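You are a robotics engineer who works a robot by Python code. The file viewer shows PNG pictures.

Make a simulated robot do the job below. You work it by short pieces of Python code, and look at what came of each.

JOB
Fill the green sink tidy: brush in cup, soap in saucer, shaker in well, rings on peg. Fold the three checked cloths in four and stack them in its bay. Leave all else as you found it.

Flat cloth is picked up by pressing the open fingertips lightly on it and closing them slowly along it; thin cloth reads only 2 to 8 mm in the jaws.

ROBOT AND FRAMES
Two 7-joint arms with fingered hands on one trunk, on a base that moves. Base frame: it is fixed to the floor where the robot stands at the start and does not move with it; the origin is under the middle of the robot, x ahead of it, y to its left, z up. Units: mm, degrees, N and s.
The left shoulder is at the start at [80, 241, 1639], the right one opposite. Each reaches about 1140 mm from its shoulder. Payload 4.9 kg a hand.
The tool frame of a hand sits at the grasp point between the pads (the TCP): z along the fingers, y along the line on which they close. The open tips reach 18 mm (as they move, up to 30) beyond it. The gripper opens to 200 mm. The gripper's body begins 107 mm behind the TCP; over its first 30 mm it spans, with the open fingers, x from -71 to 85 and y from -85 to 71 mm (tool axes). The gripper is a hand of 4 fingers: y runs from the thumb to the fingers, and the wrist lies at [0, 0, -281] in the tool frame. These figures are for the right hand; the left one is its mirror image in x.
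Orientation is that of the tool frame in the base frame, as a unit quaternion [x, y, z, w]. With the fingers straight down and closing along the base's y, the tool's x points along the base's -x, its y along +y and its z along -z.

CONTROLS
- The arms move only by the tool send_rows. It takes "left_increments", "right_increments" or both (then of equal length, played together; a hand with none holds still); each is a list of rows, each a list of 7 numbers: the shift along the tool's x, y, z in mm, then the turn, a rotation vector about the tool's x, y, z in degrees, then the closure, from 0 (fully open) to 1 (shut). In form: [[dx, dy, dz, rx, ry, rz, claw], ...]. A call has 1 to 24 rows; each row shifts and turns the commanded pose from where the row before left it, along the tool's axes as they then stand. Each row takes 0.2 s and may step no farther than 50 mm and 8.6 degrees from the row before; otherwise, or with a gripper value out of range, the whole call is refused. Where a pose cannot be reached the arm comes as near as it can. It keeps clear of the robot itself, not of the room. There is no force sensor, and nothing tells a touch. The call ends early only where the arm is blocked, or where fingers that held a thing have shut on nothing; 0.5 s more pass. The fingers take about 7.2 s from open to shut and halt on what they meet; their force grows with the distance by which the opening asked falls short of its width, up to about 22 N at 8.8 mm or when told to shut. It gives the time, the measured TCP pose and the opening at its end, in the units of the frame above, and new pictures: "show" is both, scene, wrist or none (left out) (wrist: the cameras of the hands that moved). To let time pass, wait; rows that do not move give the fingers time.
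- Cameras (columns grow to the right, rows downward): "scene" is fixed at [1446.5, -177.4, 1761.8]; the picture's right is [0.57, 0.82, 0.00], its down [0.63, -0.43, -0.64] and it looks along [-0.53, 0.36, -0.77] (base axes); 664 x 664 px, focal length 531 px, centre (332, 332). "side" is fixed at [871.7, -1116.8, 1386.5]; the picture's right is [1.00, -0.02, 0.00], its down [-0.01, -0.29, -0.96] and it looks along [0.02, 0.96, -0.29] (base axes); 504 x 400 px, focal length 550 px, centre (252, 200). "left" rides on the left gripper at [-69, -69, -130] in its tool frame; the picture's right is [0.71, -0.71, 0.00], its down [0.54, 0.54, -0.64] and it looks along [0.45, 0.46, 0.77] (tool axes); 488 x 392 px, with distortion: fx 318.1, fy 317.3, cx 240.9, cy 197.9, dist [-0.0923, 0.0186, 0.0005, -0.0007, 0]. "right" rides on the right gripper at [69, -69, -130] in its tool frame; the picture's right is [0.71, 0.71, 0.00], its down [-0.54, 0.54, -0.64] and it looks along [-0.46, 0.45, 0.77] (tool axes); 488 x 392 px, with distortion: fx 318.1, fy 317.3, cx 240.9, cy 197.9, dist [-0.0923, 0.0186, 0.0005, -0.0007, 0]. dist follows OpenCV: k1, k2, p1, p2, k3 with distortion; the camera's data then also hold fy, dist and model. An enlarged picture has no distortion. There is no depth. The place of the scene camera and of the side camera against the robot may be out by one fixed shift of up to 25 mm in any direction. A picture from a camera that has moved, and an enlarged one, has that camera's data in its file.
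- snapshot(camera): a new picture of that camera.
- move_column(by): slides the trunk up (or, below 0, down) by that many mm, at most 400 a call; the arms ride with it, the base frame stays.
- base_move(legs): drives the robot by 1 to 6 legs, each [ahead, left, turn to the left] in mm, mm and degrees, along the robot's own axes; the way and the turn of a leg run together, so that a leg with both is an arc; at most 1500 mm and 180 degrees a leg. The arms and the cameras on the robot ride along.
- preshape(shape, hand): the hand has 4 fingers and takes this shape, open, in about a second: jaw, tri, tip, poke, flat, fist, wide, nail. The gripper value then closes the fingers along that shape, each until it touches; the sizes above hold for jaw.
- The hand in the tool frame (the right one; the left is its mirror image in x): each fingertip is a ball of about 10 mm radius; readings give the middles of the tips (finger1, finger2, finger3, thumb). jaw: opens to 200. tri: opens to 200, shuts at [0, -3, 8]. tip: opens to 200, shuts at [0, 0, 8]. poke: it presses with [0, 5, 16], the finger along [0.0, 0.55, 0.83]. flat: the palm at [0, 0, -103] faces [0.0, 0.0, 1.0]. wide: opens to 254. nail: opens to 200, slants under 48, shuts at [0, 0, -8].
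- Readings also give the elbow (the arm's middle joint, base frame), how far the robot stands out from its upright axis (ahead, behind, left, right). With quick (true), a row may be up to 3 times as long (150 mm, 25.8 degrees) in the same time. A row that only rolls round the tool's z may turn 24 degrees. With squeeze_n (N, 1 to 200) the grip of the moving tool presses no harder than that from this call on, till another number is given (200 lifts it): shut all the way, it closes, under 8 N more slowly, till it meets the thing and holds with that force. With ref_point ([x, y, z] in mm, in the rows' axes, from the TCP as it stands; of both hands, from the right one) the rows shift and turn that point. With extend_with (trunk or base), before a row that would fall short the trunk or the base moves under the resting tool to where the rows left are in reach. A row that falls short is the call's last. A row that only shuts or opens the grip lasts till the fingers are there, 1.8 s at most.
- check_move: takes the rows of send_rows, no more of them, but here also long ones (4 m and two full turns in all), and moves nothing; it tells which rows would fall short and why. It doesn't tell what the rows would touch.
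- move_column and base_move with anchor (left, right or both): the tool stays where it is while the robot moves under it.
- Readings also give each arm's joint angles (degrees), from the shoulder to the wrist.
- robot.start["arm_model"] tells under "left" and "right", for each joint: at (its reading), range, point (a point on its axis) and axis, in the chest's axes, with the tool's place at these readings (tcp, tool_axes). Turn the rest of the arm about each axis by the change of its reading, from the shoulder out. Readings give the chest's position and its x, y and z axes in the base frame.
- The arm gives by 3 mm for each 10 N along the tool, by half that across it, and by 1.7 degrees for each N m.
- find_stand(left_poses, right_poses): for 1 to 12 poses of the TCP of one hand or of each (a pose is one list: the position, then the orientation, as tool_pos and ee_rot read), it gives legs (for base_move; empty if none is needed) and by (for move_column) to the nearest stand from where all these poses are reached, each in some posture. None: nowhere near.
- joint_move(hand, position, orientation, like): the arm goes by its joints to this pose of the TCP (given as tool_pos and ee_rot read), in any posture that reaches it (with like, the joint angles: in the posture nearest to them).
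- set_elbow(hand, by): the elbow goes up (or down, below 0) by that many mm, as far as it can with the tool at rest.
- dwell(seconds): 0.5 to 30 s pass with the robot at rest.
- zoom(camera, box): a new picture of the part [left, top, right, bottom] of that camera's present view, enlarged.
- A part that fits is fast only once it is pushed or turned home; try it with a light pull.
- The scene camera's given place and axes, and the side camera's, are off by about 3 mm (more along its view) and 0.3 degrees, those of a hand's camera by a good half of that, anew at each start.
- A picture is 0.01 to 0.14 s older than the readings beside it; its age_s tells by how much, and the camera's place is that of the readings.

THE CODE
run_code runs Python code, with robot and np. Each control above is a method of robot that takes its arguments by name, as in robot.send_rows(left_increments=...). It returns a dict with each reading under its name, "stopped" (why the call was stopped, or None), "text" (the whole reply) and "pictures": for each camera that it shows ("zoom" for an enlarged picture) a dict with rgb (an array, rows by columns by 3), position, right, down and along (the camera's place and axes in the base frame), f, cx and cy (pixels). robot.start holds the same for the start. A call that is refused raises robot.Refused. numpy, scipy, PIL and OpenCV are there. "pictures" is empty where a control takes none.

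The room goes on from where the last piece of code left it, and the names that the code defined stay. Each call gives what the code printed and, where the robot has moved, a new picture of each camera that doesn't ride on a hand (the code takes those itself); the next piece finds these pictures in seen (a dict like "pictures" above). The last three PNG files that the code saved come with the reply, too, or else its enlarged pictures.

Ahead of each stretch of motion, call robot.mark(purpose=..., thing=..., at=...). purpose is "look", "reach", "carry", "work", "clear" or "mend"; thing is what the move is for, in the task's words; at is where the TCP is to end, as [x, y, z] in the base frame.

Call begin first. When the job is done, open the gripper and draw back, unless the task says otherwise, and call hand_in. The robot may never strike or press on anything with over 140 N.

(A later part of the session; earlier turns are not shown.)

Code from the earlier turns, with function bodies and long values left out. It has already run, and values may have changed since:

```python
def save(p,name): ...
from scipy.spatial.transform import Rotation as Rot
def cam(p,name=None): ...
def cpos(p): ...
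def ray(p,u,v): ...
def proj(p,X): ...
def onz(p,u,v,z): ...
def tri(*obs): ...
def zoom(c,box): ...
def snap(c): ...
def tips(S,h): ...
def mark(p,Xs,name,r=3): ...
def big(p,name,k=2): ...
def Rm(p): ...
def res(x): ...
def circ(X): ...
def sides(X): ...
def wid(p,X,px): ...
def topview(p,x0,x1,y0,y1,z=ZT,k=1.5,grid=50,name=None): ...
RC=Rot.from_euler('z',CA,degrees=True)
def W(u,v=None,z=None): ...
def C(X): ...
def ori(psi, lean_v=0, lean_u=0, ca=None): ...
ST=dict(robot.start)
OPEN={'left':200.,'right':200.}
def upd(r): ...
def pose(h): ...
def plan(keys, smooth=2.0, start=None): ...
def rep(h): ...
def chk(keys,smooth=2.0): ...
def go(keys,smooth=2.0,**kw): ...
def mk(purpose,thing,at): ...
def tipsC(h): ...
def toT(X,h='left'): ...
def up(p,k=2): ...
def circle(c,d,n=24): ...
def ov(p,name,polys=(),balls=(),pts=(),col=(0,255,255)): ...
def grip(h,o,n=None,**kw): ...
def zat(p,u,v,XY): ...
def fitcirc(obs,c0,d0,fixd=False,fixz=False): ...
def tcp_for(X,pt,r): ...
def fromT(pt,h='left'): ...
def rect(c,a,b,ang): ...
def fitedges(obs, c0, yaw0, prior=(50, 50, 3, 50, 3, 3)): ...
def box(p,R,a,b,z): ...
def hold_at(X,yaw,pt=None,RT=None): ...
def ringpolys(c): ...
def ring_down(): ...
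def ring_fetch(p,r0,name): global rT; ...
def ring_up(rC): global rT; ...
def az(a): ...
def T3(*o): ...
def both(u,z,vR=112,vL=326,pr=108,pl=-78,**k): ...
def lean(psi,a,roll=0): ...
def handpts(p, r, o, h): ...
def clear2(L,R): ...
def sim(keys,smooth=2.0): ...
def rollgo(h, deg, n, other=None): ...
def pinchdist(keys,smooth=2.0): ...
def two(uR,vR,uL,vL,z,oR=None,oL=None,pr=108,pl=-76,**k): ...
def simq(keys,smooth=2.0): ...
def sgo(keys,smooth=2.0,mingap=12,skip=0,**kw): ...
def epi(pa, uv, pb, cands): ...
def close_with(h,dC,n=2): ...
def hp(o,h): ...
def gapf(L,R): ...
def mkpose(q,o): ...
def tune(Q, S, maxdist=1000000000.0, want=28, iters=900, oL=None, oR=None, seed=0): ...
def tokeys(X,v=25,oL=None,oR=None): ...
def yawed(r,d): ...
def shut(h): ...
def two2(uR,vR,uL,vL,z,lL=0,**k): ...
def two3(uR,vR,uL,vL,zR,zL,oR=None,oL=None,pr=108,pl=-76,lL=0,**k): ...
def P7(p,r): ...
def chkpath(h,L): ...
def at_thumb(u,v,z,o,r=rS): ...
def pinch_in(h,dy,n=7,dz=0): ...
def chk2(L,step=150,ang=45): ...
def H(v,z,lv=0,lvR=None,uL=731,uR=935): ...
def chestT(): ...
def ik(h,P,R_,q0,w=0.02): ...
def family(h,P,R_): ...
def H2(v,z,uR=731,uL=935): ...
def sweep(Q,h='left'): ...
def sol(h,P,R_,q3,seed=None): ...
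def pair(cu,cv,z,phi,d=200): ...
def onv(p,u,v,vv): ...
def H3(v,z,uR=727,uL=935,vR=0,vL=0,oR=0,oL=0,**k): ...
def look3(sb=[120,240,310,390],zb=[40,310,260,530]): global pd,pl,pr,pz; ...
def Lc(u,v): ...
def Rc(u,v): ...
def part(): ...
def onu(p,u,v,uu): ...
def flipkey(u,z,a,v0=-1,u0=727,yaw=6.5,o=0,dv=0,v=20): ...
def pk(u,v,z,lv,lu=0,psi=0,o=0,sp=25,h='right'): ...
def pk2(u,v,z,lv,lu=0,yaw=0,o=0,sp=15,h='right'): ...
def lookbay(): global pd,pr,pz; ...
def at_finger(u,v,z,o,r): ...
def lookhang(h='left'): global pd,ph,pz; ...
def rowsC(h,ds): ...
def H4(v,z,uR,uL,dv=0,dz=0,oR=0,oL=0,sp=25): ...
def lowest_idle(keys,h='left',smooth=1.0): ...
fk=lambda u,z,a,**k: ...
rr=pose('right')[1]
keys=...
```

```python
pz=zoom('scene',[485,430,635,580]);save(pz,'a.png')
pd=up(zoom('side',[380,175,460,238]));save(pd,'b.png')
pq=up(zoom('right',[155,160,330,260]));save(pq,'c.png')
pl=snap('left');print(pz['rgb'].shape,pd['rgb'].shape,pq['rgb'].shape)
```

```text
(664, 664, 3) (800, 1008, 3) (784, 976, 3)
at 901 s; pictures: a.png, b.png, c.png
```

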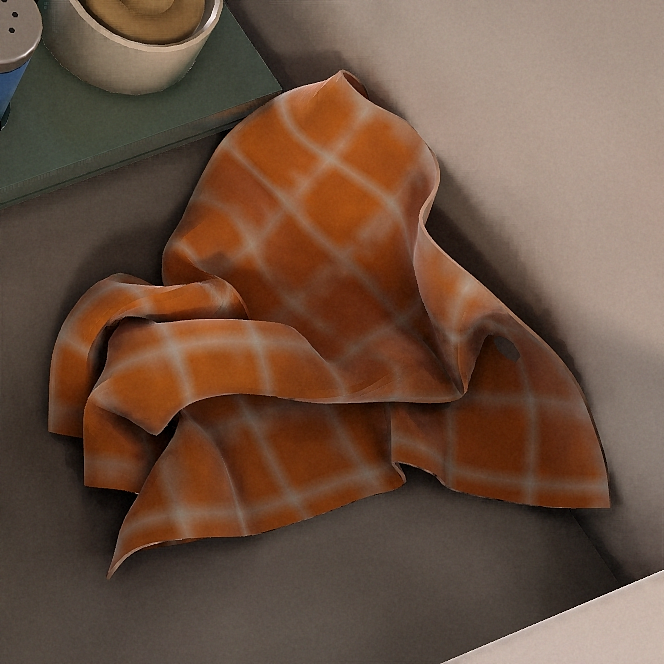

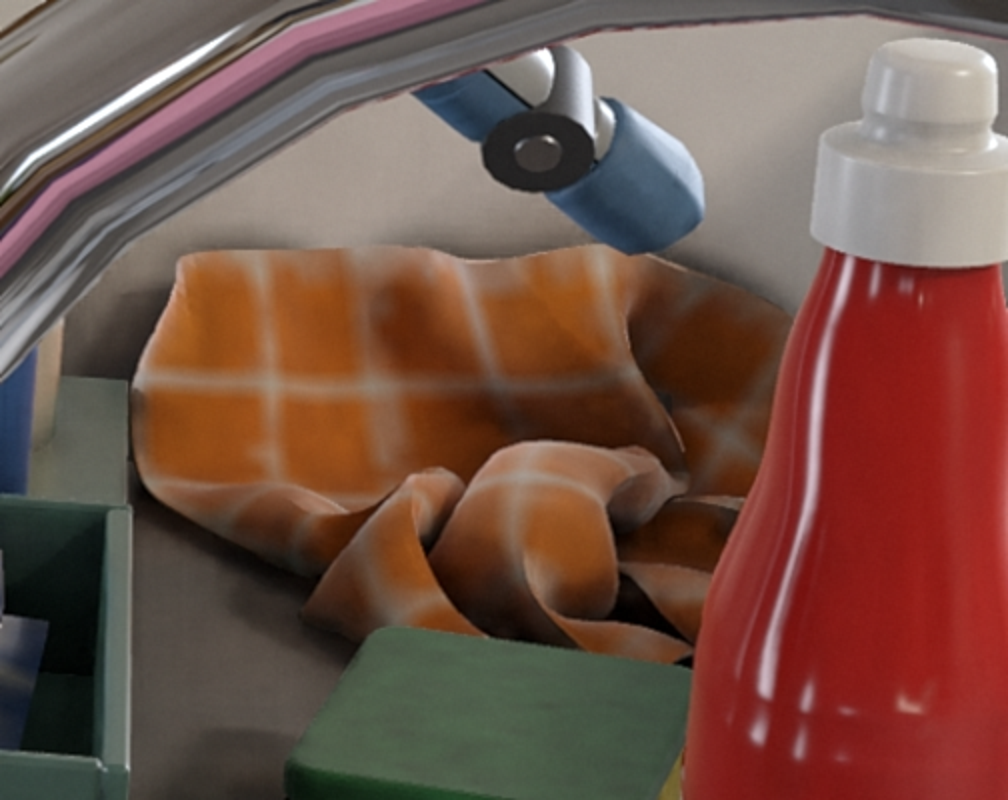

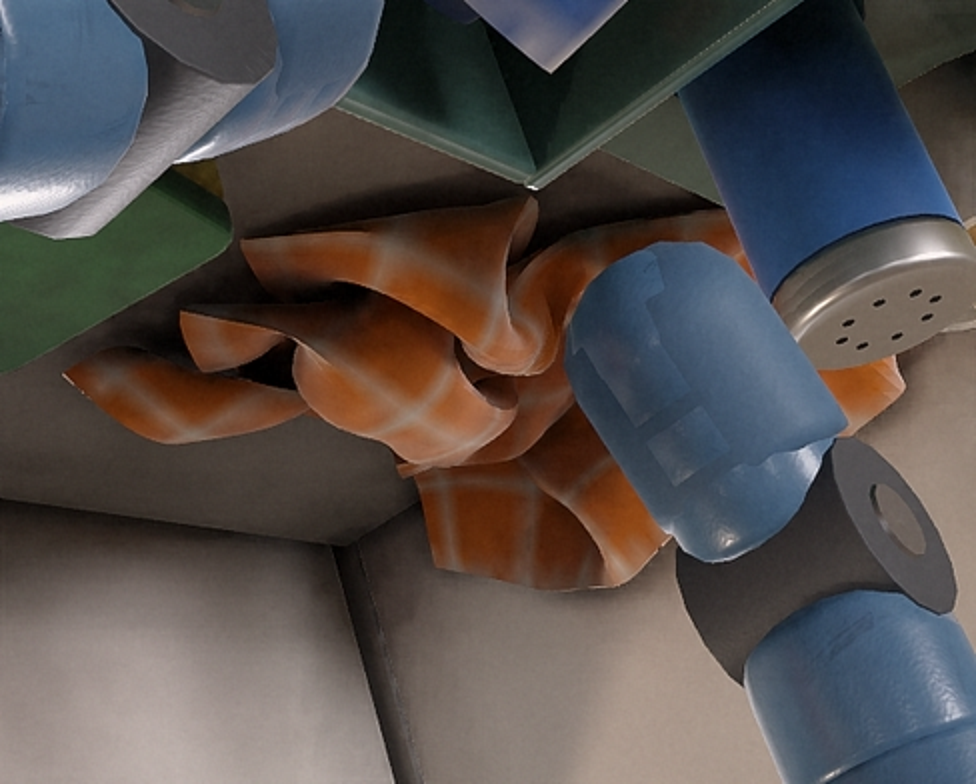

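```python
P={}
P['A']=T3((pz,50,432),(pq,243,240));P['A2']=T3((pz,83,438),(pq,283,302))
P['B']=T3((pz,85,487),(pq,180,312));P['C']=T3((pz,108,578),(pq,65,375));P['D']=T3((pz,610,508),(pq,435,567))
P['E']=T3((pz,345,72),(pd,180,257));P['F']=T3((pd,300,615),(pq,532,197))
P['r1']=epi(pd,(432,470),pz,[(100,300),(150,292),(200,285),(240,300)])
P['r2']=epi(pd,(540,442),pz,[(110,350),(150,345),(200,340),(260,345),(320,370)])
P['B2']=T3((pz,160,434),(pq,297,345))
P['G']=T3((pz,403,465),(pq,397,465))
print(C(onz(pz,622,585,911)),C(onz(pz,575,515,911)),C(onz(pq,335,545,911)),C(onz(pq,0,498,911)))
```

```text
[1227.83  553.75  912.43] [0.1, 0.1]
[1233.5   563.35  922.25] [4.0, 4.0]
[1250.57  552.86  918.51] [0.0, 0.0]
[1280.87  543.06  920.45] [0.3, 0.3]
[1320.17  714.98  934.15] [0.1, 0.1]
[1155.24  710.63  960.95] [0.9, 0.9]
[1183.1   606.98  913.06] [0.2, 0.2]
0.0 [1208.14  623.53  942.25] [209.66 288.62]
0.0 [1228.18  605.55  955.7 ] [208.28 340.69]
[1244.79  584.98  924.03] [0.9, 0.9]
[1282.64  660.44  925.55] [0.3, 0.3]
[1340.27  715.83  911.  ] [1315.    715.84  911.  ] [1353.21  710.47  911.  ] [1353.95  578.89  911.  ]
at 901 s; pictures: none, as the robot has not moved
```

```python
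ps=snap('scene');print(wid(ps,W(1098,654,975),38),wid(ps,W(1106,578,998),24))
def jawpts(p,r,o,h='left'):
    P=[]
    def seg(a,b,ra,rb,n=5):
        for t in np.linspace(0,1,n): P.append([*(np.array(a)*(1-t)+np.array(b)*t),ra*(1-t)+rb*t])
    y=o/2+10
    for e in([1,0],[-1,0],[0,1],[0,-1]):
        e=np.array(e);seg([*(e*y),8],[*(e*(y*.5+62)),-42],10,14);seg([*(e*(y*.5+62)),-42],[*(e*52),-110],14,14)
    P+=[[0,0,-145,66],[0,0,-200,45],[0,0,-281,56],[69 if h=='right' else -69,-69,-130,24]]
    P=np.array(P);return C(p+r.apply(P[:,:3])),P[:,3]
def obst(X,R):
    def cyl(c,r,top): return (np.hypot(np.maximum(np.hypot(X[:,0]-c[0],X[:,1]-c[1])-r,0),np.maximum(X[:,2]-top,0))-R).min()
    def bx(lo,hi): return (np.linalg.norm(np.maximum(np.maximum(np.array(lo)-X,X-np.array(hi)),0),axis=1)-R).min()
    return dict(cup=cyl((1098,654),36,1004),shaker=cyl((1106,578),21,998),peg=cyl((1018,566),24,996),sponge=bx((1176,412,900),(1253,516,943)),bay=bx((972,381,900),(1146,539,956)),wall=bx((736,714,0),(2000,900,3000)),top=bx((736,-900,879),(1400,900,911)),bottle=bx((1220,191,900),(1280,276,1133)))
SH=np.array([278,443,1377.])
for azm in(10,20,30,40):
  for a in(28,34):
    for roll in(-45,-25,0,25,45):
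        r=lean(-90+azm,a,roll);g=W(1232,608,937);p=g-r.apply([0,0,8])
        d=obst(*jawpts(p,r,56));w=C(p-r.apply([0,0,281]))
        print(azm,a,roll,{k:int(v) for k,v in d.items() if v<30},int(np.linalg.norm(w-SH)))
print(C(lean(-70,30).apply([0,0,1])))
```

```text
64.89926307350748 39.24649275398472
10 28 -45 {'cup': 16, 'wall': -56, 'top': 3} 994
10 28 -25 {'shaker': 20, 'wall': -56, 'top': 0} 994
10 28 0 {'cup': 12, 'shaker': 22, 'wall': -56, 'top': -1} 994
10 28 25 {'cup': 2, 'wall': -56, 'top': 0} 994
10 28 45 {'cup': 16, 'wall': -56, 'top': 3} 994
10 34 -45 {'cup': 17, 'wall': -56, 'top': 0} 1001
10 34 -25 {'shaker': 21, 'wall': -56, 'top': -3} 1001
10 34 0 {'cup': 9, 'shaker': 25, 'wall': -56, 'top': -5} 1001
10 34 25 {'cup': 2, 'wall': -56, 'top': -3} 1001
10 34 45 {'cup': 17, 'wall': -56, 'top': 0} 1001
20 28 -45 {'cup': 4, 'wall': -56, 'top': 3} 971
20 28 -25 {'cup': 25, 'shaker': 24, 'wall': -56, 'top': 0} 971
20 28 0 {'cup': 16, 'shaker': 13, 'wall': -56, 'top': -1} 971
20 28 25 {'cup': 1, 'wall': -56, 'top': 0} 971
20 28 45 {'cup': 4, 'wall': -56, 'top': 3} 971
20 34 -45 {'cup': 4, 'wall': -56, 'top': 0} 973
20 34 -25 {'cup': 25, 'shaker': 22, 'wall': -56, 'top': -3} 973
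20 34 0 {'cup': 10, 'shaker': 14, 'wall': -56, 'top': -5} 973
20 34 25 {'cup': 0, 'wall': -56, 'top': -3} 973
20 34 45 {'cup': 4, 'wall': -56, 'top': 0} 973
30 28 -45 {'cup': -1, 'wall': -56, 'top': 3} 948
30 28 -25 {'cup': 11, 'wall': -56, 'top': 0} 948
30 28 0 {'cup': 23, 'shaker': 10, 'wall': -56, 'top': -1} 948
30 28 25 {'cup': 3, 'shaker': 18, 'wall': -56, 'top': 0} 948
30 28 45 {'cup': -1, 'wall': -56, 'top': 3} 948
30 34 -45 {'cup': -2, 'wall': -56, 'top': 0} 946
30 34 -25 {'cup': 11, 'shaker': 28, 'wall': -56, 'top': -3} 946
30 34 0 {'cup': 15, 'shaker': 9, 'wall': -56, 'top': -5} 946
30 34 25 {'cup': 0, 'shaker': 19, 'wall': -56, 'top': -3} 946
30 34 45 {'cup': -2, 'wall': -56, 'top': 0} 946
40 28 -45 {'cup': -1, 'shaker': 25, 'wall': -53, 'top': 3} 926
40 28 -25 {'cup': 1, 'wall': -53, 'top': 0} 926
40 28 0 {'cup': 19, 'shaker': 14, 'bay': 29, 'wall': -53, 'top': -1} 926
40 28 25 {'cup': 7, 'shaker': 7, 'wall': -53, 'top': 0} 926
40 28 45 {'cup': -1, 'shaker': 25, 'wall': -53, 'top': 3} 926
40 34 -45 {'cup': -6, 'shaker': 26, 'wall': -56, 'top': 0} 919
40 34 -25 {'cup': 0, 'wall': -56, 'top': -3} 919
40 34 0 {'cup': 9, 'shaker': 10, 'wall': -56, 'top': -5} 919
40 34 25 {'cup': -1, 'shaker': 7, 'wall': -56, 'top': -3} 919
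40 34 45 {'cup': -6, 'shaker': 26, 'wall': -56, 'top': 0} 919
[ 0.17 -0.47 -0.87]
at 901 s; pictures: none, as the robot has not moved
```

```python
def aim(azm,a,roll=0): return yawed(ori(-90,0,a),azm)*Rot.from_euler('z',roll,degrees=True)
def obst(X,R):
    def cyl(c,r,top): return (np.hypot(np.maximum(np.hypot(X[:,0]-c[0],X[:,1]-c[1])-r,0),np.maximum(X[:,2]-top,0))-R).min()
    def bx(lo,hi): return (np.linalg.norm(np.maximum(np.maximum(np.array(lo)-X,X-np.array(hi)),0),axis=1)-R).min()
    return dict(cup=cyl((1098,654),34,1004),shaker=cyl((1106,578),20,998),peg=cyl((1018,566),24,996),sponge=bx((1176,412,900),(1253,516,943)),bay=bx((972,381,900),(1146,539,956)),wall=bx((736,714,0),(2000,900,3000)),top=bx((736,-900,879),(1400,900,911)),bottle=bx((1220,191,900),(1280,276,1133)))
for azm in(10,25,40):
  for a in(29,35):
    for roll in(-45,-25,0,25,45):
        r=aim(azm,a,roll);g=W(1232,608,939);p=g-r.apply([0,0,8])
        d=obst(*jawpts(p,r,56));w=C(p-r.apply([0,0,281]))
        print(azm,a,roll,{k:int(v) for k,v in d.items() if v<30},int(np.linalg.norm(w-SH)))
```

```text
10 29 -45 {'cup': 0, 'shaker': 16, 'sponge': 12, 'bay': 8, 'top': 4} 848
10 29 -25 {'cup': 9, 'shaker': 3, 'bay': 6, 'wall': 29, 'top': 1} 848
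10 29 0 {'cup': 19, 'shaker': -4, 'sponge': 21, 'wall': 16, 'top': 0} 848
10 29 25 {'cup': 1, 'shaker': -3, 'sponge': 11, 'wall': 18, 'top': 1} 848
10 29 45 {'cup': 0, 'shaker': -9, 'peg': 21, 'sponge': 12, 'bay': 8, 'top': 4} 848
10 35 -45 {'cup': -6, 'shaker': 3, 'sponge': 10, 'bay': 3, 'top': 2} 827
10 35 -25 {'cup': 0, 'shaker': -1, 'bay': 6, 'wall': 29, 'top': -1} 827
10 35 0 {'cup': 8, 'shaker': -9, 'sponge': 19, 'wall': 17, 'top': -3} 827
10 35 25 {'cup': 0, 'shaker': -8, 'peg': 22, 'sponge': 5, 'bay': 20, 'wall': 19, 'top': -1} 827
10 35 45 {'cup': -6, 'shaker': -13, 'peg': 11, 'sponge': 10, 'bay': 3, 'top': 2} 827
25 29 -45 {'cup': 1, 'shaker': 11, 'sponge': 0, 'bay': 26, 'wall': 29, 'top': 4} 854
25 29 -25 {'cup': 4, 'shaker': 18, 'sponge': 11, 'bay': 5, 'top': 1} 854
25 29 0 {'cup': 22, 'shaker': 2, 'sponge': 22, 'bay': 14, 'wall': 28, 'top': 0} 854
25 29 25 {'cup': 17, 'shaker': -2, 'sponge': 8, 'wall': 23, 'top': 1} 854
25 29 45 {'cup': 1, 'shaker': -2, 'sponge': 0, 'bay': 26, 'wall': 29, 'top': 4} 854
25 35 -45 {'cup': 0, 'shaker': 4, 'sponge': -4, 'bay': 21, 'top': 2} 834
25 35 -25 {'cup': 0, 'shaker': 5, 'sponge': 11, 'bay': 0, 'top': -1} 834
25 35 0 {'cup': 14, 'shaker': 0, 'sponge': 19, 'bay': 13, 'top': -3} 834
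25 35 25 {'cup': 17, 'shaker': -9, 'sponge': 3, 'bay': 19, 'wall': 25, 'top': -1} 834
25 35 45 {'cup': 0, 'shaker': -2, 'peg': 26, 'sponge': -4, 'bay': 16, 'top': 2} 834
40 29 -45 {'cup': 16, 'shaker': 1, 'sponge': -2, 'top': 4} 869
40 29 -25 {'cup': 3, 'shaker': 16, 'sponge': -4, 'bay': 23, 'top': 1} 869
40 29 0 {'cup': 14, 'shaker': 24, 'sponge': 21, 'bay': 0, 'top': 0} 869
40 29 25 {'shaker': 2, 'sponge': 7, 'bay': 21, 'top': 1} 869
40 29 45 {'cup': 16, 'shaker': 1, 'sponge': -2, 'top': 4} 869
40 35 -45 {'cup': 16, 'shaker': -5, 'sponge': -9, 'top': 2} 853
40 35 -25 {'cup': 2, 'shaker': 5, 'sponge': -5, 'bay': 20, 'top': -1} 853
40 35 0 {'cup': 10, 'shaker': 13, 'sponge': 21, 'bay': -2, 'top': -3} 853
40 35 25 {'shaker': 1, 'sponge': 3, 'bay': 18, 'top': -1} 853
40 35 45 {'cup': 16, 'shaker': -5, 'sponge': -9, 'bay': 16, 'top': 2} 853
at 901 s; pictures: none, as the robot has not moved
```

```python
from scipy.optimize import differential_evolution
def tippts(p,r,o):
    a,ra=handpts(p,r,o,'left');return C(a),ra
def best(shape,g0,o,maxreach=872,rollb=(-60,60),gs=6):
    def ev(x):
        r=aim(*x[:3]);g=W(g0[0]+x[3],g0[1]+x[4],930);p=g-r.apply([0,0,8])
        X,R_=(jawpts if shape=='jaw' else tippts)(p,r,o)
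        dz=913.5-(X[:,2]-R_).min();X=X+[0,0,dz];p=p+[0,0,dz]
        d=obst(X,R_);d.pop('top');w=C(p-r.apply([0,0,281]));return d,np.linalg.norm(w-SH),930+dz
    def cost(x):
        d,rch,z=ev(x);return -min(min(d.values()),22)+2*max(rch-maxreach,0)+0.5*(z-930)
    s=differential_evolution(cost,[(-20,60),(10,45),rollb,(-gs,gs),(-gs,gs)],seed=0,maxiter=40,popsize=10,tol=1e-3)
    d,rch,z=ev(s.x);print(shape,g0,np.round(s.x),{k:int(v) for k,v in d.items() if v<30},int(rch),round(z))
for g0 in[(1232,606),(1236,585),(1240,570),(1222,575)]:
    best('jaw',g0,58);best('tip',g0,58)
```

```text
jaw (1232, 606) [ -6.  26. -44.   5.   6.] {'cup': 15, 'shaker': 12, 'bay': 12, 'wall': 22} 872 936
tip (1232, 606) [ 15.  25. -31.   6.  -6.] {'cup': 1, 'shaker': 29, 'sponge': 12, 'bay': 7, 'wall': 1} 871 937
jaw (1236, 585) [-11.  27.  -2.   6.   6.] {'cup': 18, 'shaker': 15, 'sponge': 15, 'wall': 24} 872 941
tip (1236, 585) [ 11.  25. -31.   5.   4.] {'cup': 6, 'sponge': 6, 'bay': 6, 'wall': 6} 871 937
jaw (1240, 570) [-11.  27. -22.   6.   6.] {'shaker': 10, 'sponge': 9, 'bay': 9} 871 940
tip (1240, 570) [-15.  27. -54.   6.   2.] {'cup': 17, 'sponge': 17, 'bay': 18, 'wall': 17} 871 959
jaw (1222, 575) [-19.  25.  -1.   6.   6.] {'cup': 10, 'shaker': 10, 'sponge': 10} 871 940
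tip (1222, 575) [10. 20. 36.  4. -6.] {'cup': 18, 'shaker': 3, 'sponge': 3, 'bay': 3, 'wall': 4} 872 935
at 901 s; pictures: none, as the robot has not moved
```

```python
rG=aim(-10,27,0);gG=W(1241,592,941);pG=gG-rG.apply([0,0,8])
keysO=[{'left':(W(770,392,1110),lean(-84,52),165),'right':(W(1030,300,1095),ori(14,32,2),36)},
 {'left':(W(900,420,1140),yawed(ori(-90,-24,8),0),125),'right':(W(940,90,1125),lean(62,42,-28),38)},
 {'left':(W(1070,520,1130),aim(-6,20),90),'right':(W(870,-130,1125),lean(88,66),40)},
 {'left':(pG-rG.apply([0,0,100]),rG,60),'v':30}]
chk2(keysO+[{'left':(pG,rG,58)},{'left':(pG+[0,0,-13],rG,58)}])
for k in keysO:
    print({a:int(v) for a,v in obst(*jawpts(*k['left'])).items() if v<60})
q=ST['left_joints'] if 'left_joints' in ST else None;print([k for k in ST.keys()])
```

```text
[1, 3, 5, 7, 8, 9] every row is in reach
{'wall': 45}
{}
{}
{'cup': 15, 'shaker': 22, 'wall': 15}
['stopped', 'text', 'clock', 'left_tool_pos', 'left_ee_rot', 'left_grip_width', 'left_shape', 'left_fingertips', 'left_joint angles', 'left_elbow', 'right_tool_pos', 'right_ee_rot', 'right_grip_width', 'right_shape', 'right_fingertips', 'right_joint angles', 'right_elbow', 'trunk travel left (down, up)', 'robot x, y, heading', 'stands out', 'chest position', 'chest axes', 'pictures', 'arm_model', "left joints allow a turn about the tool's z of", "right joints allow a turn about the tool's z of", 'stopped in leg 1', 'stopped in row 6 (right hand)', 'right hand out of reach, approached as far as the arm can', 'left hand out of reach, approached as far as the arm can']
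at 901 s; pictures: scene, side
```

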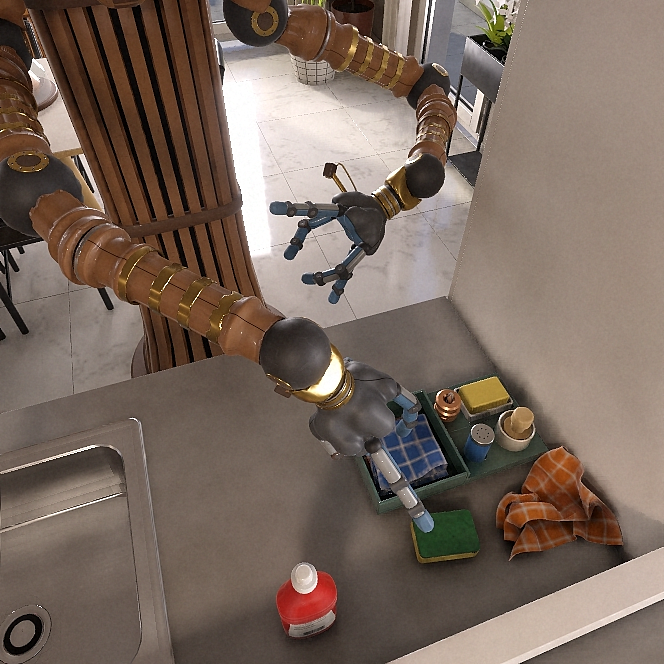

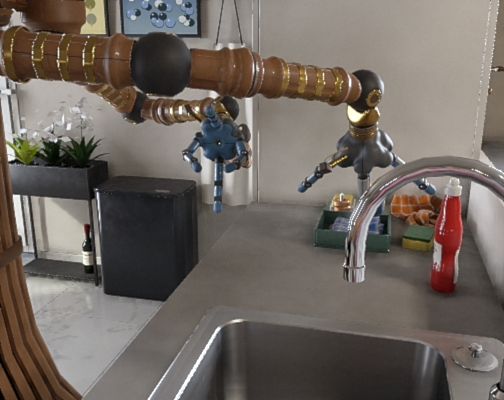

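```python
def armclear(w):
    d=np.linalg.norm(w-SH);e=(w-SH)/d;al=(d*d+458**2-422**2)/(2*d);off=np.sqrt(max(458**2-al*al,0))
    n=np.cross([0,0,1],e);n/=np.linalg.norm(n);E=SH+e*al+n*off
    return armclear2(E,w)
def armclear2(E,w):
    pts=[(E,63)]+[(E+(w-E)*t,52-14*t) for t in np.linspace(0,1,12)]+[(w,56)]
    return min(np.hypot(max(736-p[0],0),max(714-p[1],0))-r for p,r in pts)
keysO=[{'left':(W(790,335,1100),lean(-86,42),168),'right':(W(1010,260,1100),ori(16,32,2),36)},
 {'left':(W(960,335,1075),yawed(ori(-90,-12,4),0),132),'right':(W(915,20,1125),lean(64,44,-26),38)},
 {'left':(W(1135,405,1062),aim(0,11),100),'right':(W(865,-150,1125),lean(88,66),40)},
 {'left':(W(1210,510,1058),aim(-6,20),78)},
 {'left':(pG+RC.apply([0,-4,85]),rG,60),'v':25}]
chk2(keysO+[{'left':(pG,rG,58)},{'left':(pG+[0,0,-13],rG,58)}])
def simL(keys,smooth=2.0,o0=None,shape=jawpts):
    old=OPEN['left']
    if o0 is not None: OPEN['left']=o0
    rows,_,_=plan(keys,smooth);OPEN['left']=old;cur={h:[*pose(h),OPEN[h]] for h in('left','right')};A=[];B=[];G=[]
    for i in range(len(rows['left'])):
        for h in rows:
            w=rows[h][i];p,r,_=cur[h];cur[h]=[p+r.apply(w[:3]),r*Rot.from_rotvec(np.radians(w[3:6])),200*(1-w[6])]
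        p,r,o=cur['left'];X,R_=shape(p,r,o);A.append(int(armclear(C(p-r.apply([0,0,281])))));B.append(int(min(obst(X,R_).values())))
        b,rb=handpts(*cur['right'],'right');G.append(int((np.linalg.norm(X[:,None]-C(b)[None],axis=2)-R_[:,None]-rb[None]).min()))
    print('arm',A,'\nhand',B,'\ngap',G)
simL(keysO,o0=200)
```

```text
[2, 4, 6, 7, 8, 9, 10] every row is in reach
arm [35, 39, 51, 57, 55, 53, 49, 42, 37, 31, 26, 22, 19, 17, 15, 17, 16, 12, 11, 15, 25, 40, 48, 46, 44, 43, 40, 35, 31, 30, 30] 
hand [35, 39, 51, 69, 92, 105, 110, 113, 115, 117, 119, 118, 107, 98, 91, 87, 86, 86, 87, 85, 81, 78, 76, 73, 71, 68, 53, 40, 33, 30, 27] 
gap [90, 76, 62, 57, 64, 80, 91, 89, 87, 65, 63, 80, 107, 89, 89, 110, 148, 191, 244, 299, 355, 411, 457, 491, 524, 557, 586, 613, 640, 660, 667]
at 901 s; pictures: scene, side
```

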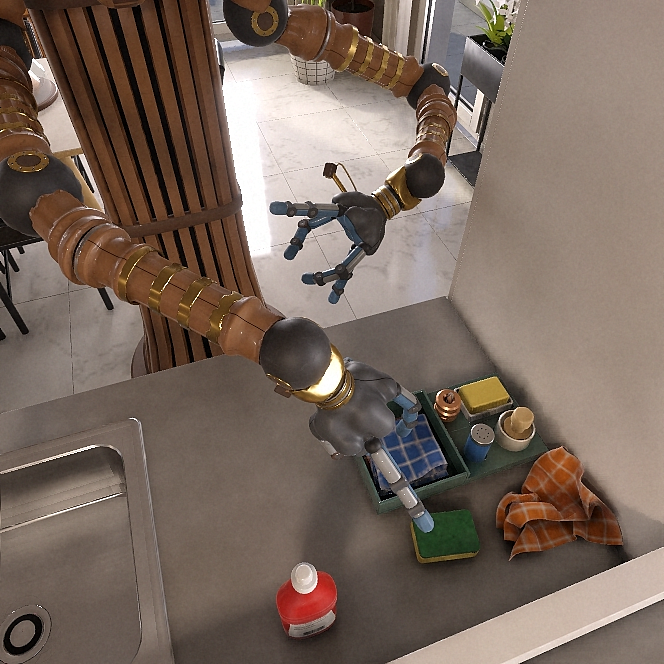

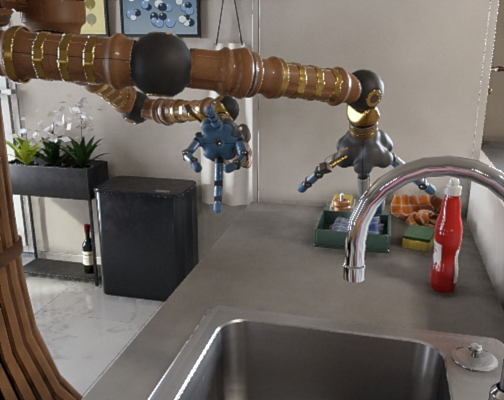

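```python
mk('reach','orange cloth',pG)
r=upd(robot.preshape(shape='jaw',hand='left'));OPEN['left']=200
rowsO,_,_=plan(keysO,2.0);n=len(rowsO['left']);print(n)
def play(rows,i,j):
    r=upd(robot.send_rows(**{h+'_increments':v[i:j] for h,v in rows.items()}))
    for h in rows: OPEN[h]=200*(1-rows[h][min(j,len(rows[h]))-1][6]);rep(h)
    print(r['stopped']);return r
play(rowsO,0,13)
p,r=pose('left');print(armclear2(C(np.array(ST['left_elbow'])),C(p-r.apply([0,0,281]))))
```

```text
31
left tcp [ 895.45  332.9  1084.  ] zaxis [  3.4 -23.3] psi -87.6 w 142.0 elbow [ 605.83  756.58 1396.  ] q [48.1, 93.6, -97.0, 105.0, 103.6, -61.4, 52.6]
right tcp [ 951.8   109.47 1116.  ] zaxis [13.1 34.1] psi 62.9 w 37.4 elbow [ 618.31 -360.25 1384.  ] q [52.5, 92.0, -95.6, 106.2, 100.4, -48.0, -100.5]
None
22.028260057373252
at 906 s; pictures: scene, side
```

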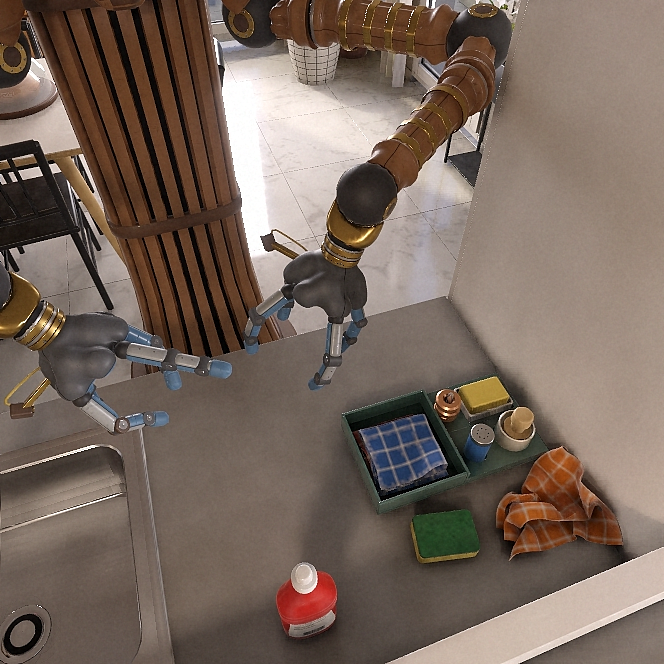

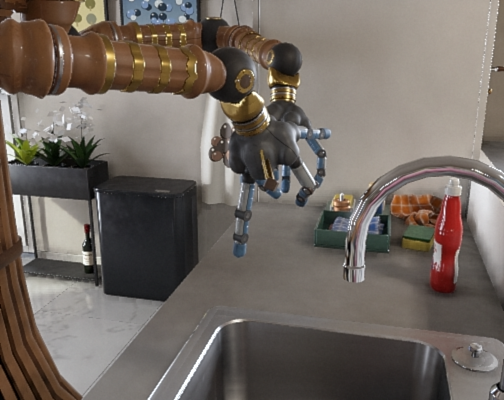

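```python
pz=zoom('scene',[400,0,560,160]);save(pz,'a.png')
pd=up(zoom('side',[180,0,330,120]));save(pd,'b.png')
E=np.array(ST['left_elbow'])
ov(pz,'a.png',polys=[np.array([W(736,714,z) for z in np.linspace(911,1600,20)]),np.array([E+63*(np.cos(t)*np.array(pz['right'])+np.sin(t)*np.array(pz['down'])) for t in np.linspace(0,6.3,40)])])
ov(pd,'b.png',polys=[np.array([W(736,714,z) for z in np.linspace(911,1600,20)])])
```

```text
at 906 s; pictures: a.png, b.png
```

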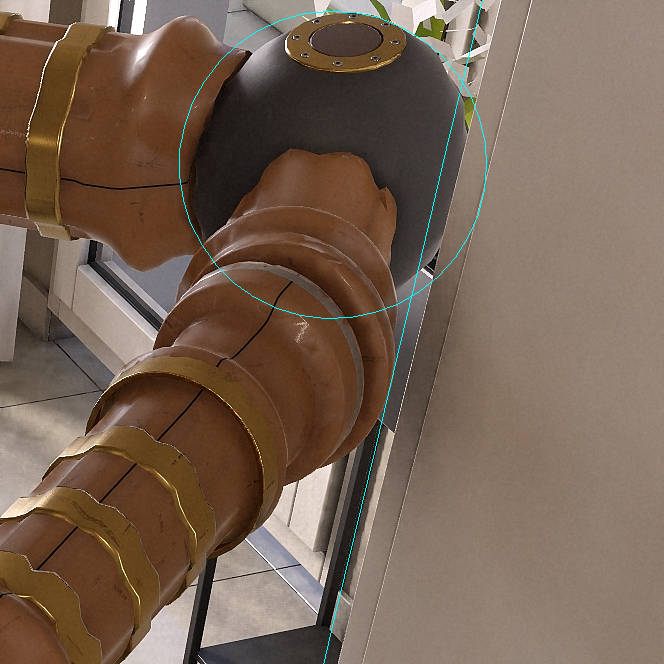

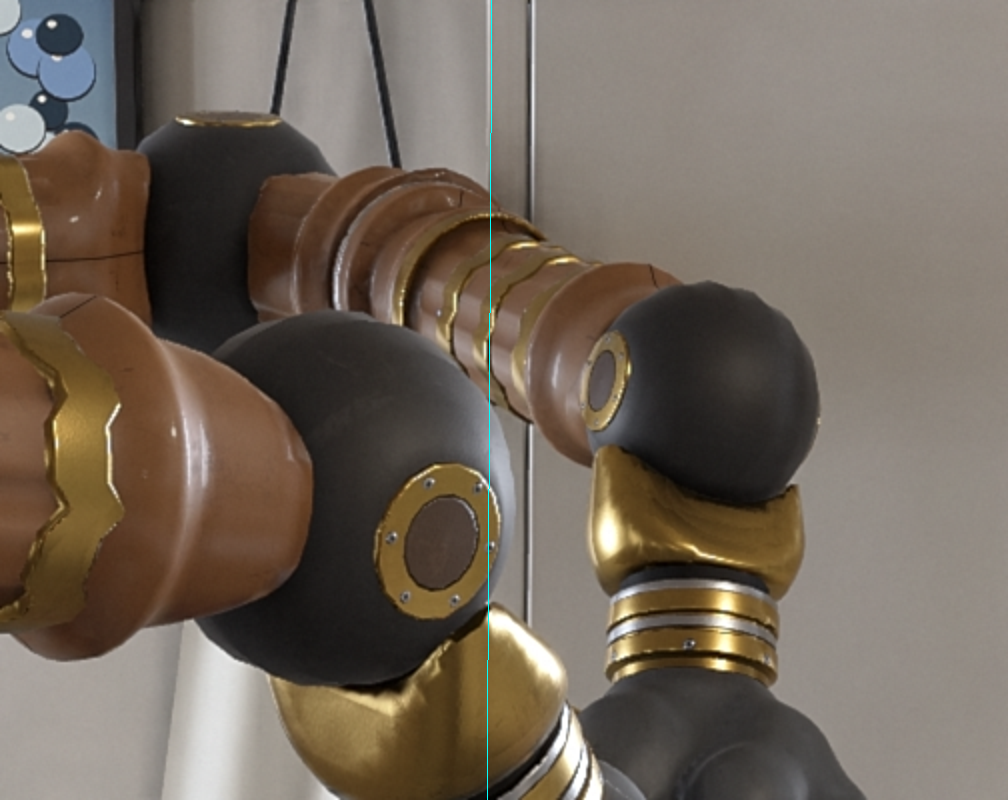

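```python
play(rowsO,13,31)
p,r=pose('left');print(armclear2(C(np.array(ST['left_elbow'])),C(p-r.apply([0,0,281]))))
pl=up(snap('left'));pz=zoom('scene',[450,380,650,580]);pd=up(zoom('side',[360,130,470,240]))
tg=[gG+rG.apply([38.5*a,38.5*b,0]) for a,b in[(1,0),(0,1),(-1,0),(0,-1)]]
ov(pl,'c.png',balls=tg,pts=[gG]);ov(pz,'a.png',balls=tg,pts=[gG]);save(pd,'b.png');print(ST['left_fingertips'])
```

```text
left tcp [1237.48  588.02 1033.7 ] zaxis [26.7 -4.5] psi -99.8 w 60.1 elbow [ 697.14  620.58 1337.  ] q [26.9, 85.7, -97.1, 35.4, 95.4, -55.2, -3.9]
right tcp [ 867.15 -152.25 1124.5 ] zaxis [ 1.6 65.9] psi 88.2 w 39.0 elbow [ 445.61 -418.94 1180.  ] q [76.9, 62.9, -76.3, 88.3, 126.4, -86.6, -166.0]
None
38.183027823550105
[[-39.1, 0.3, 7.7], [0.4, 39.1, 7.5], [39.3, -0.1, 8.4], [0.2, -39.7, 8.1]]
at 911 s; pictures: scene, side, c.png, a.png, b.png
```

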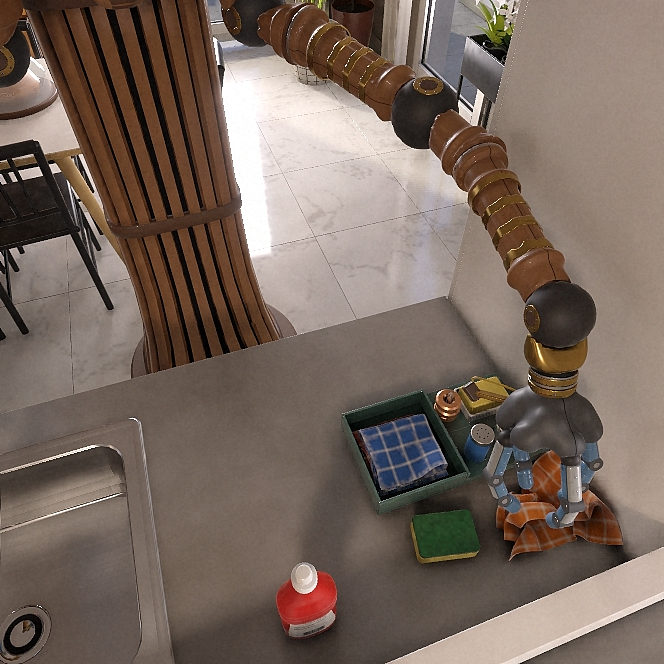

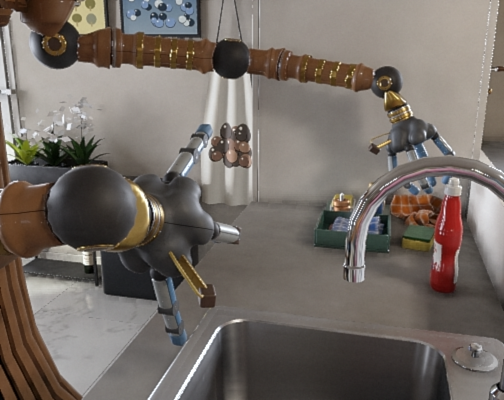

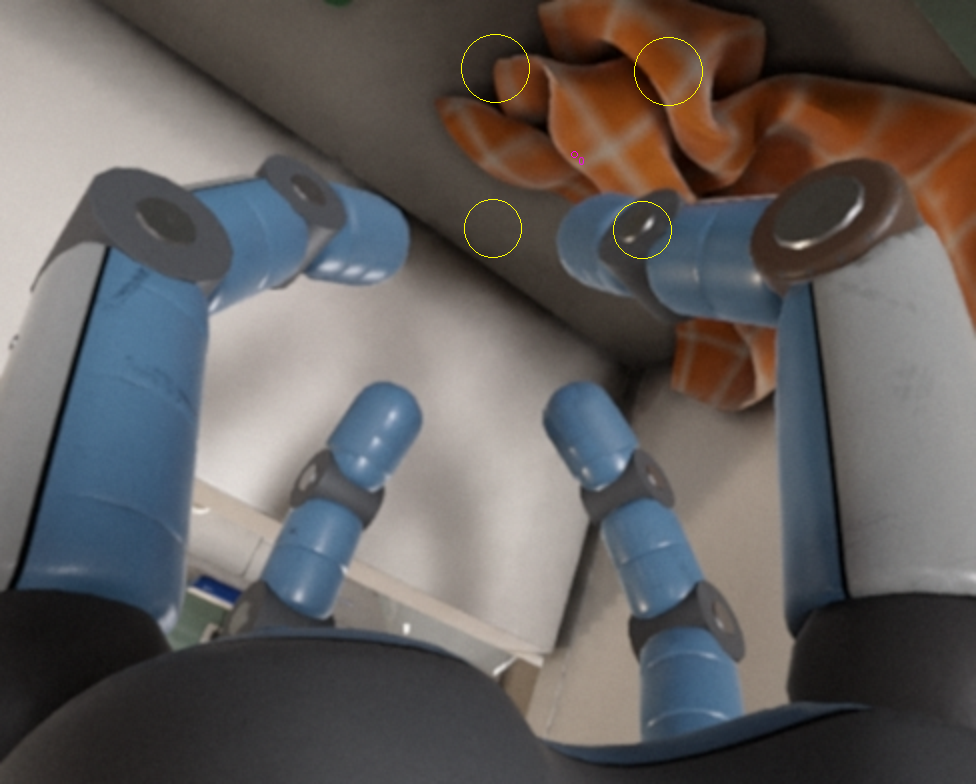

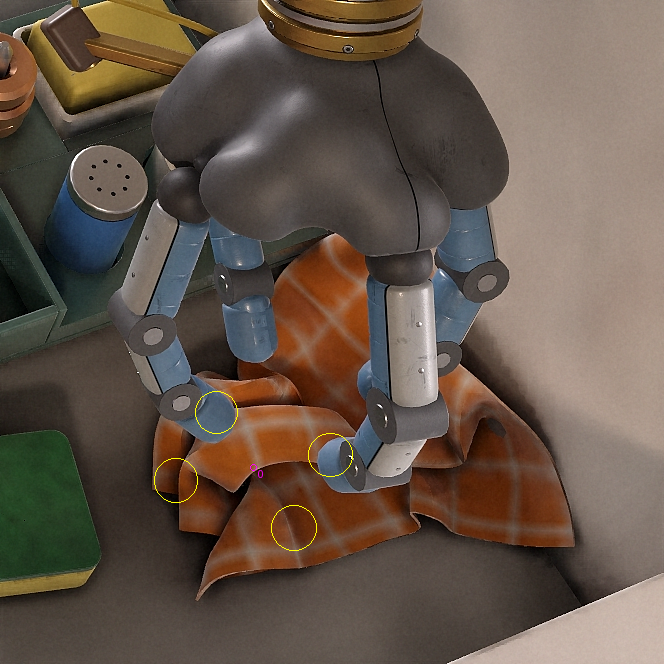

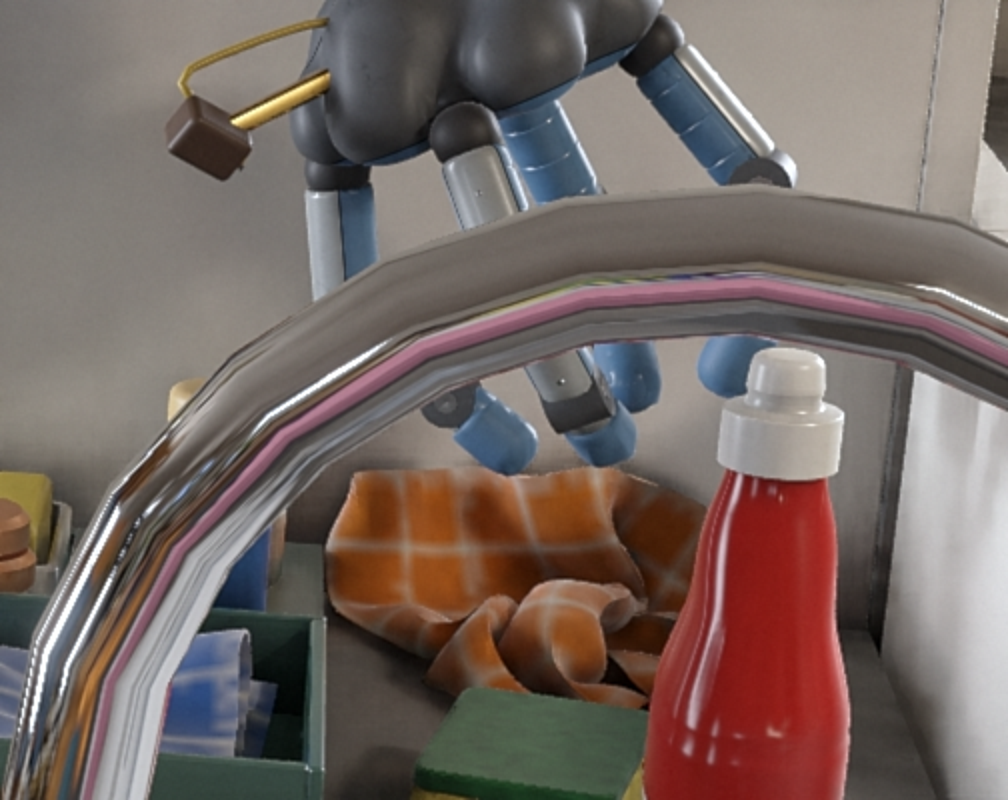

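```python
mk('reach','orange cloth',pG)
go([{'left':(pG+[0,0,25],rG,60),'v':25},{'left':(pG+[0,0,2],rG,60),'v':10}],smooth=1.5)
print(tipsC('left'))
pz=zoom('scene',[450,400,650,600]);save(pz,'a.png')
close_with('left',[0,0,-11],n=10)
print(tipsC('left'))
pl=up(snap('left'));save(pl,'c.png');pz=zoom('scene',[450,400,650,600]);save(pz,'b.png')
```

```text
rows 7 t 912.6
left tcp [1237.56  593.11  950.2 ] zaxis [26.4 -4.4] psi -100.1 w 60.1 elbow [ 706.14  575.37 1286.  ] q [21.2, 78.8, -93.3, 22.4, 94.7, -51.9, -12.9]
[[1234.4   553.97  943.4 ]
 [1275.32  586.79  961.12]
 [1248.08  631.17  942.72]
 [1206.3   598.92  925.08]]
close None 915.3 0.0 [[-11.3, 1.5, 9.2], [0.1, 9.1, 10.5], [9.7, 2.4, 11.4], [0.8, -12.6, 9.0]]
left tcp [1238.51  593.06  940.1 ] zaxis [26.5 -4.4] psi -100.1 w 0.0 elbow [ 709.84  557.72 1279.  ] q [19.0, 77.8, -91.9, 17.8, 95.4, -51.6, -16.0]
[[1241.97  580.99  932.56]
 [1251.2   590.93  934.87]
 [1247.39  601.36  931.05]
 [1231.61  595.12  926.37]]
at 916 s; pictures: scene, side, a.png, c.png, b.png
```

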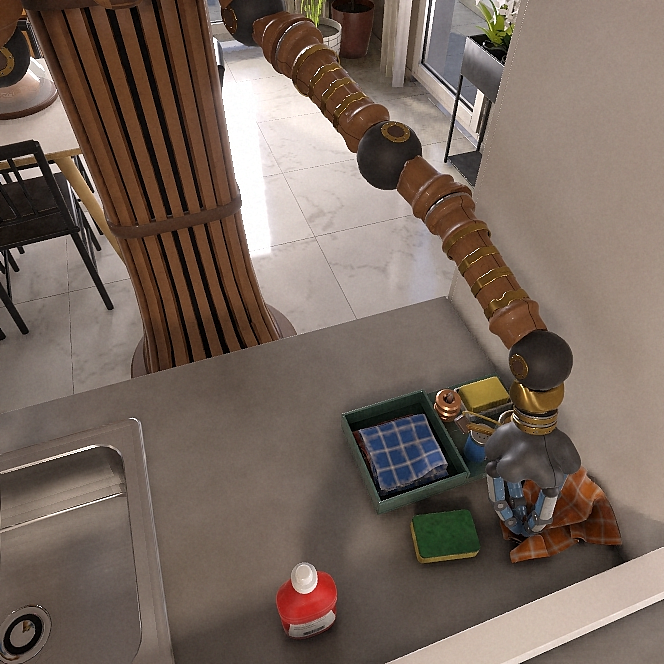

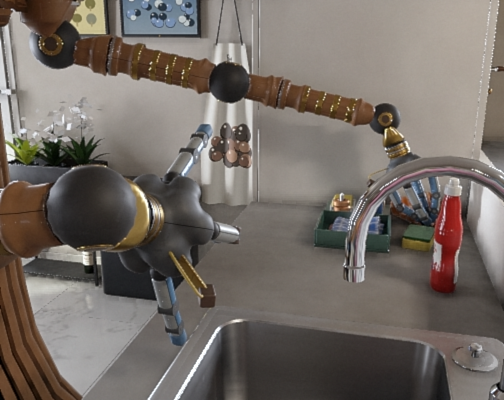

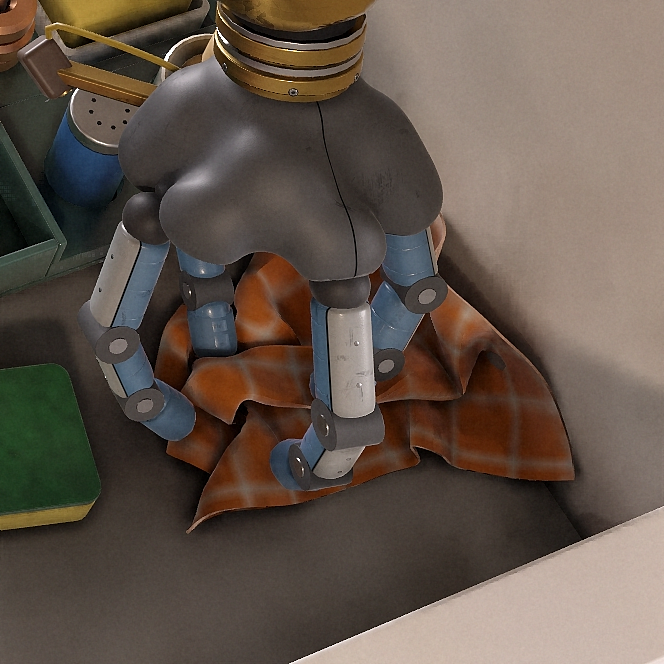

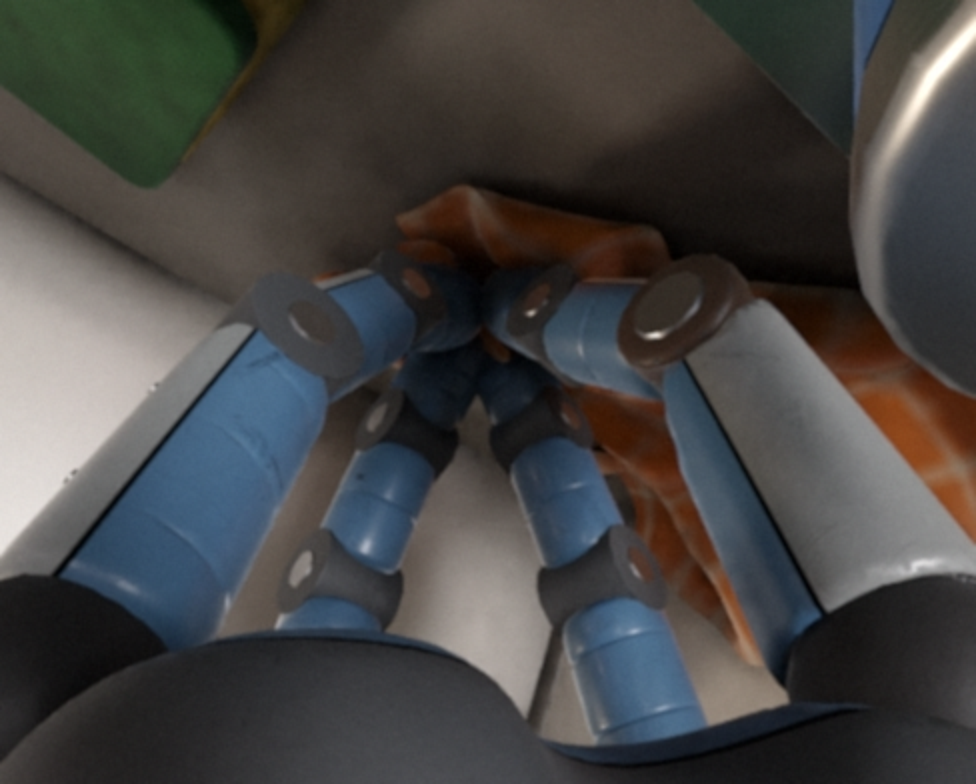

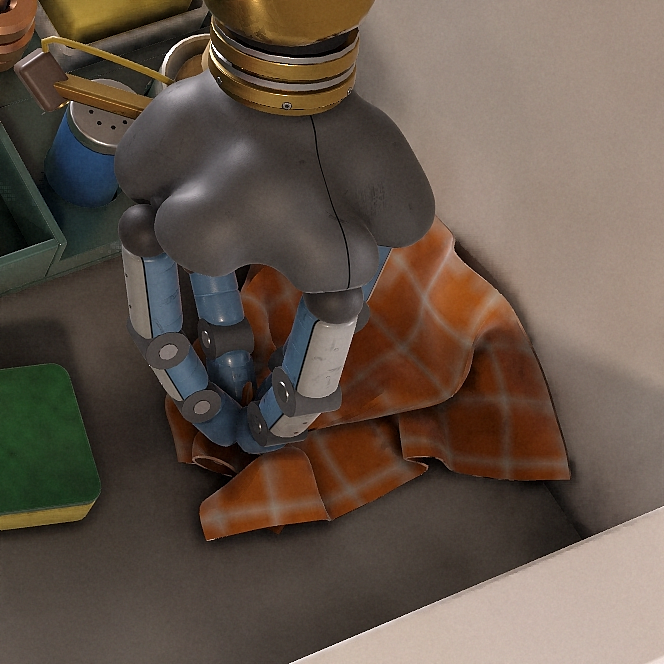

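```python
keys=[{'left':(W(1240,590,985),rG,0),'v':14},{'left':(W(1232,560,1110),aim(-8,24),0),'v':25}]
simL(keys)
mk('carry','orange cloth',keys[-1]['left'][0])
go(keys,smooth=1.5)
pl=up(snap('left'));save(pl,'c.png');pz=zoom('scene',[440,380,660,600]);save(pz,'a.png');pd=up(zoom('side',[360,130,470,240]));save(pd,'b.png')
```

```text
arm [43, 44, 44, 45, 43, 38, 36, 34, 34, 35, 35] 
hand [8, 17, 22, 24, 26, 33, 49, 60, 65, 69, 71] 
gap [694, 693, 688, 683, 675, 664, 653, 643, 634, 627, 625]
rows 10 t 918.1
left tcp [1231.16  559.41 1109.  ] zaxis [23.5 -3.3] psi -98.3 w 0.0 elbow [ 701.66  611.44 1385.  ] q [25.6, 91.9, -97.7, 37.9, 96.6, -62.8, 2.0]
at 919 s; pictures: scene, side, c.png, a.png, b.png
```

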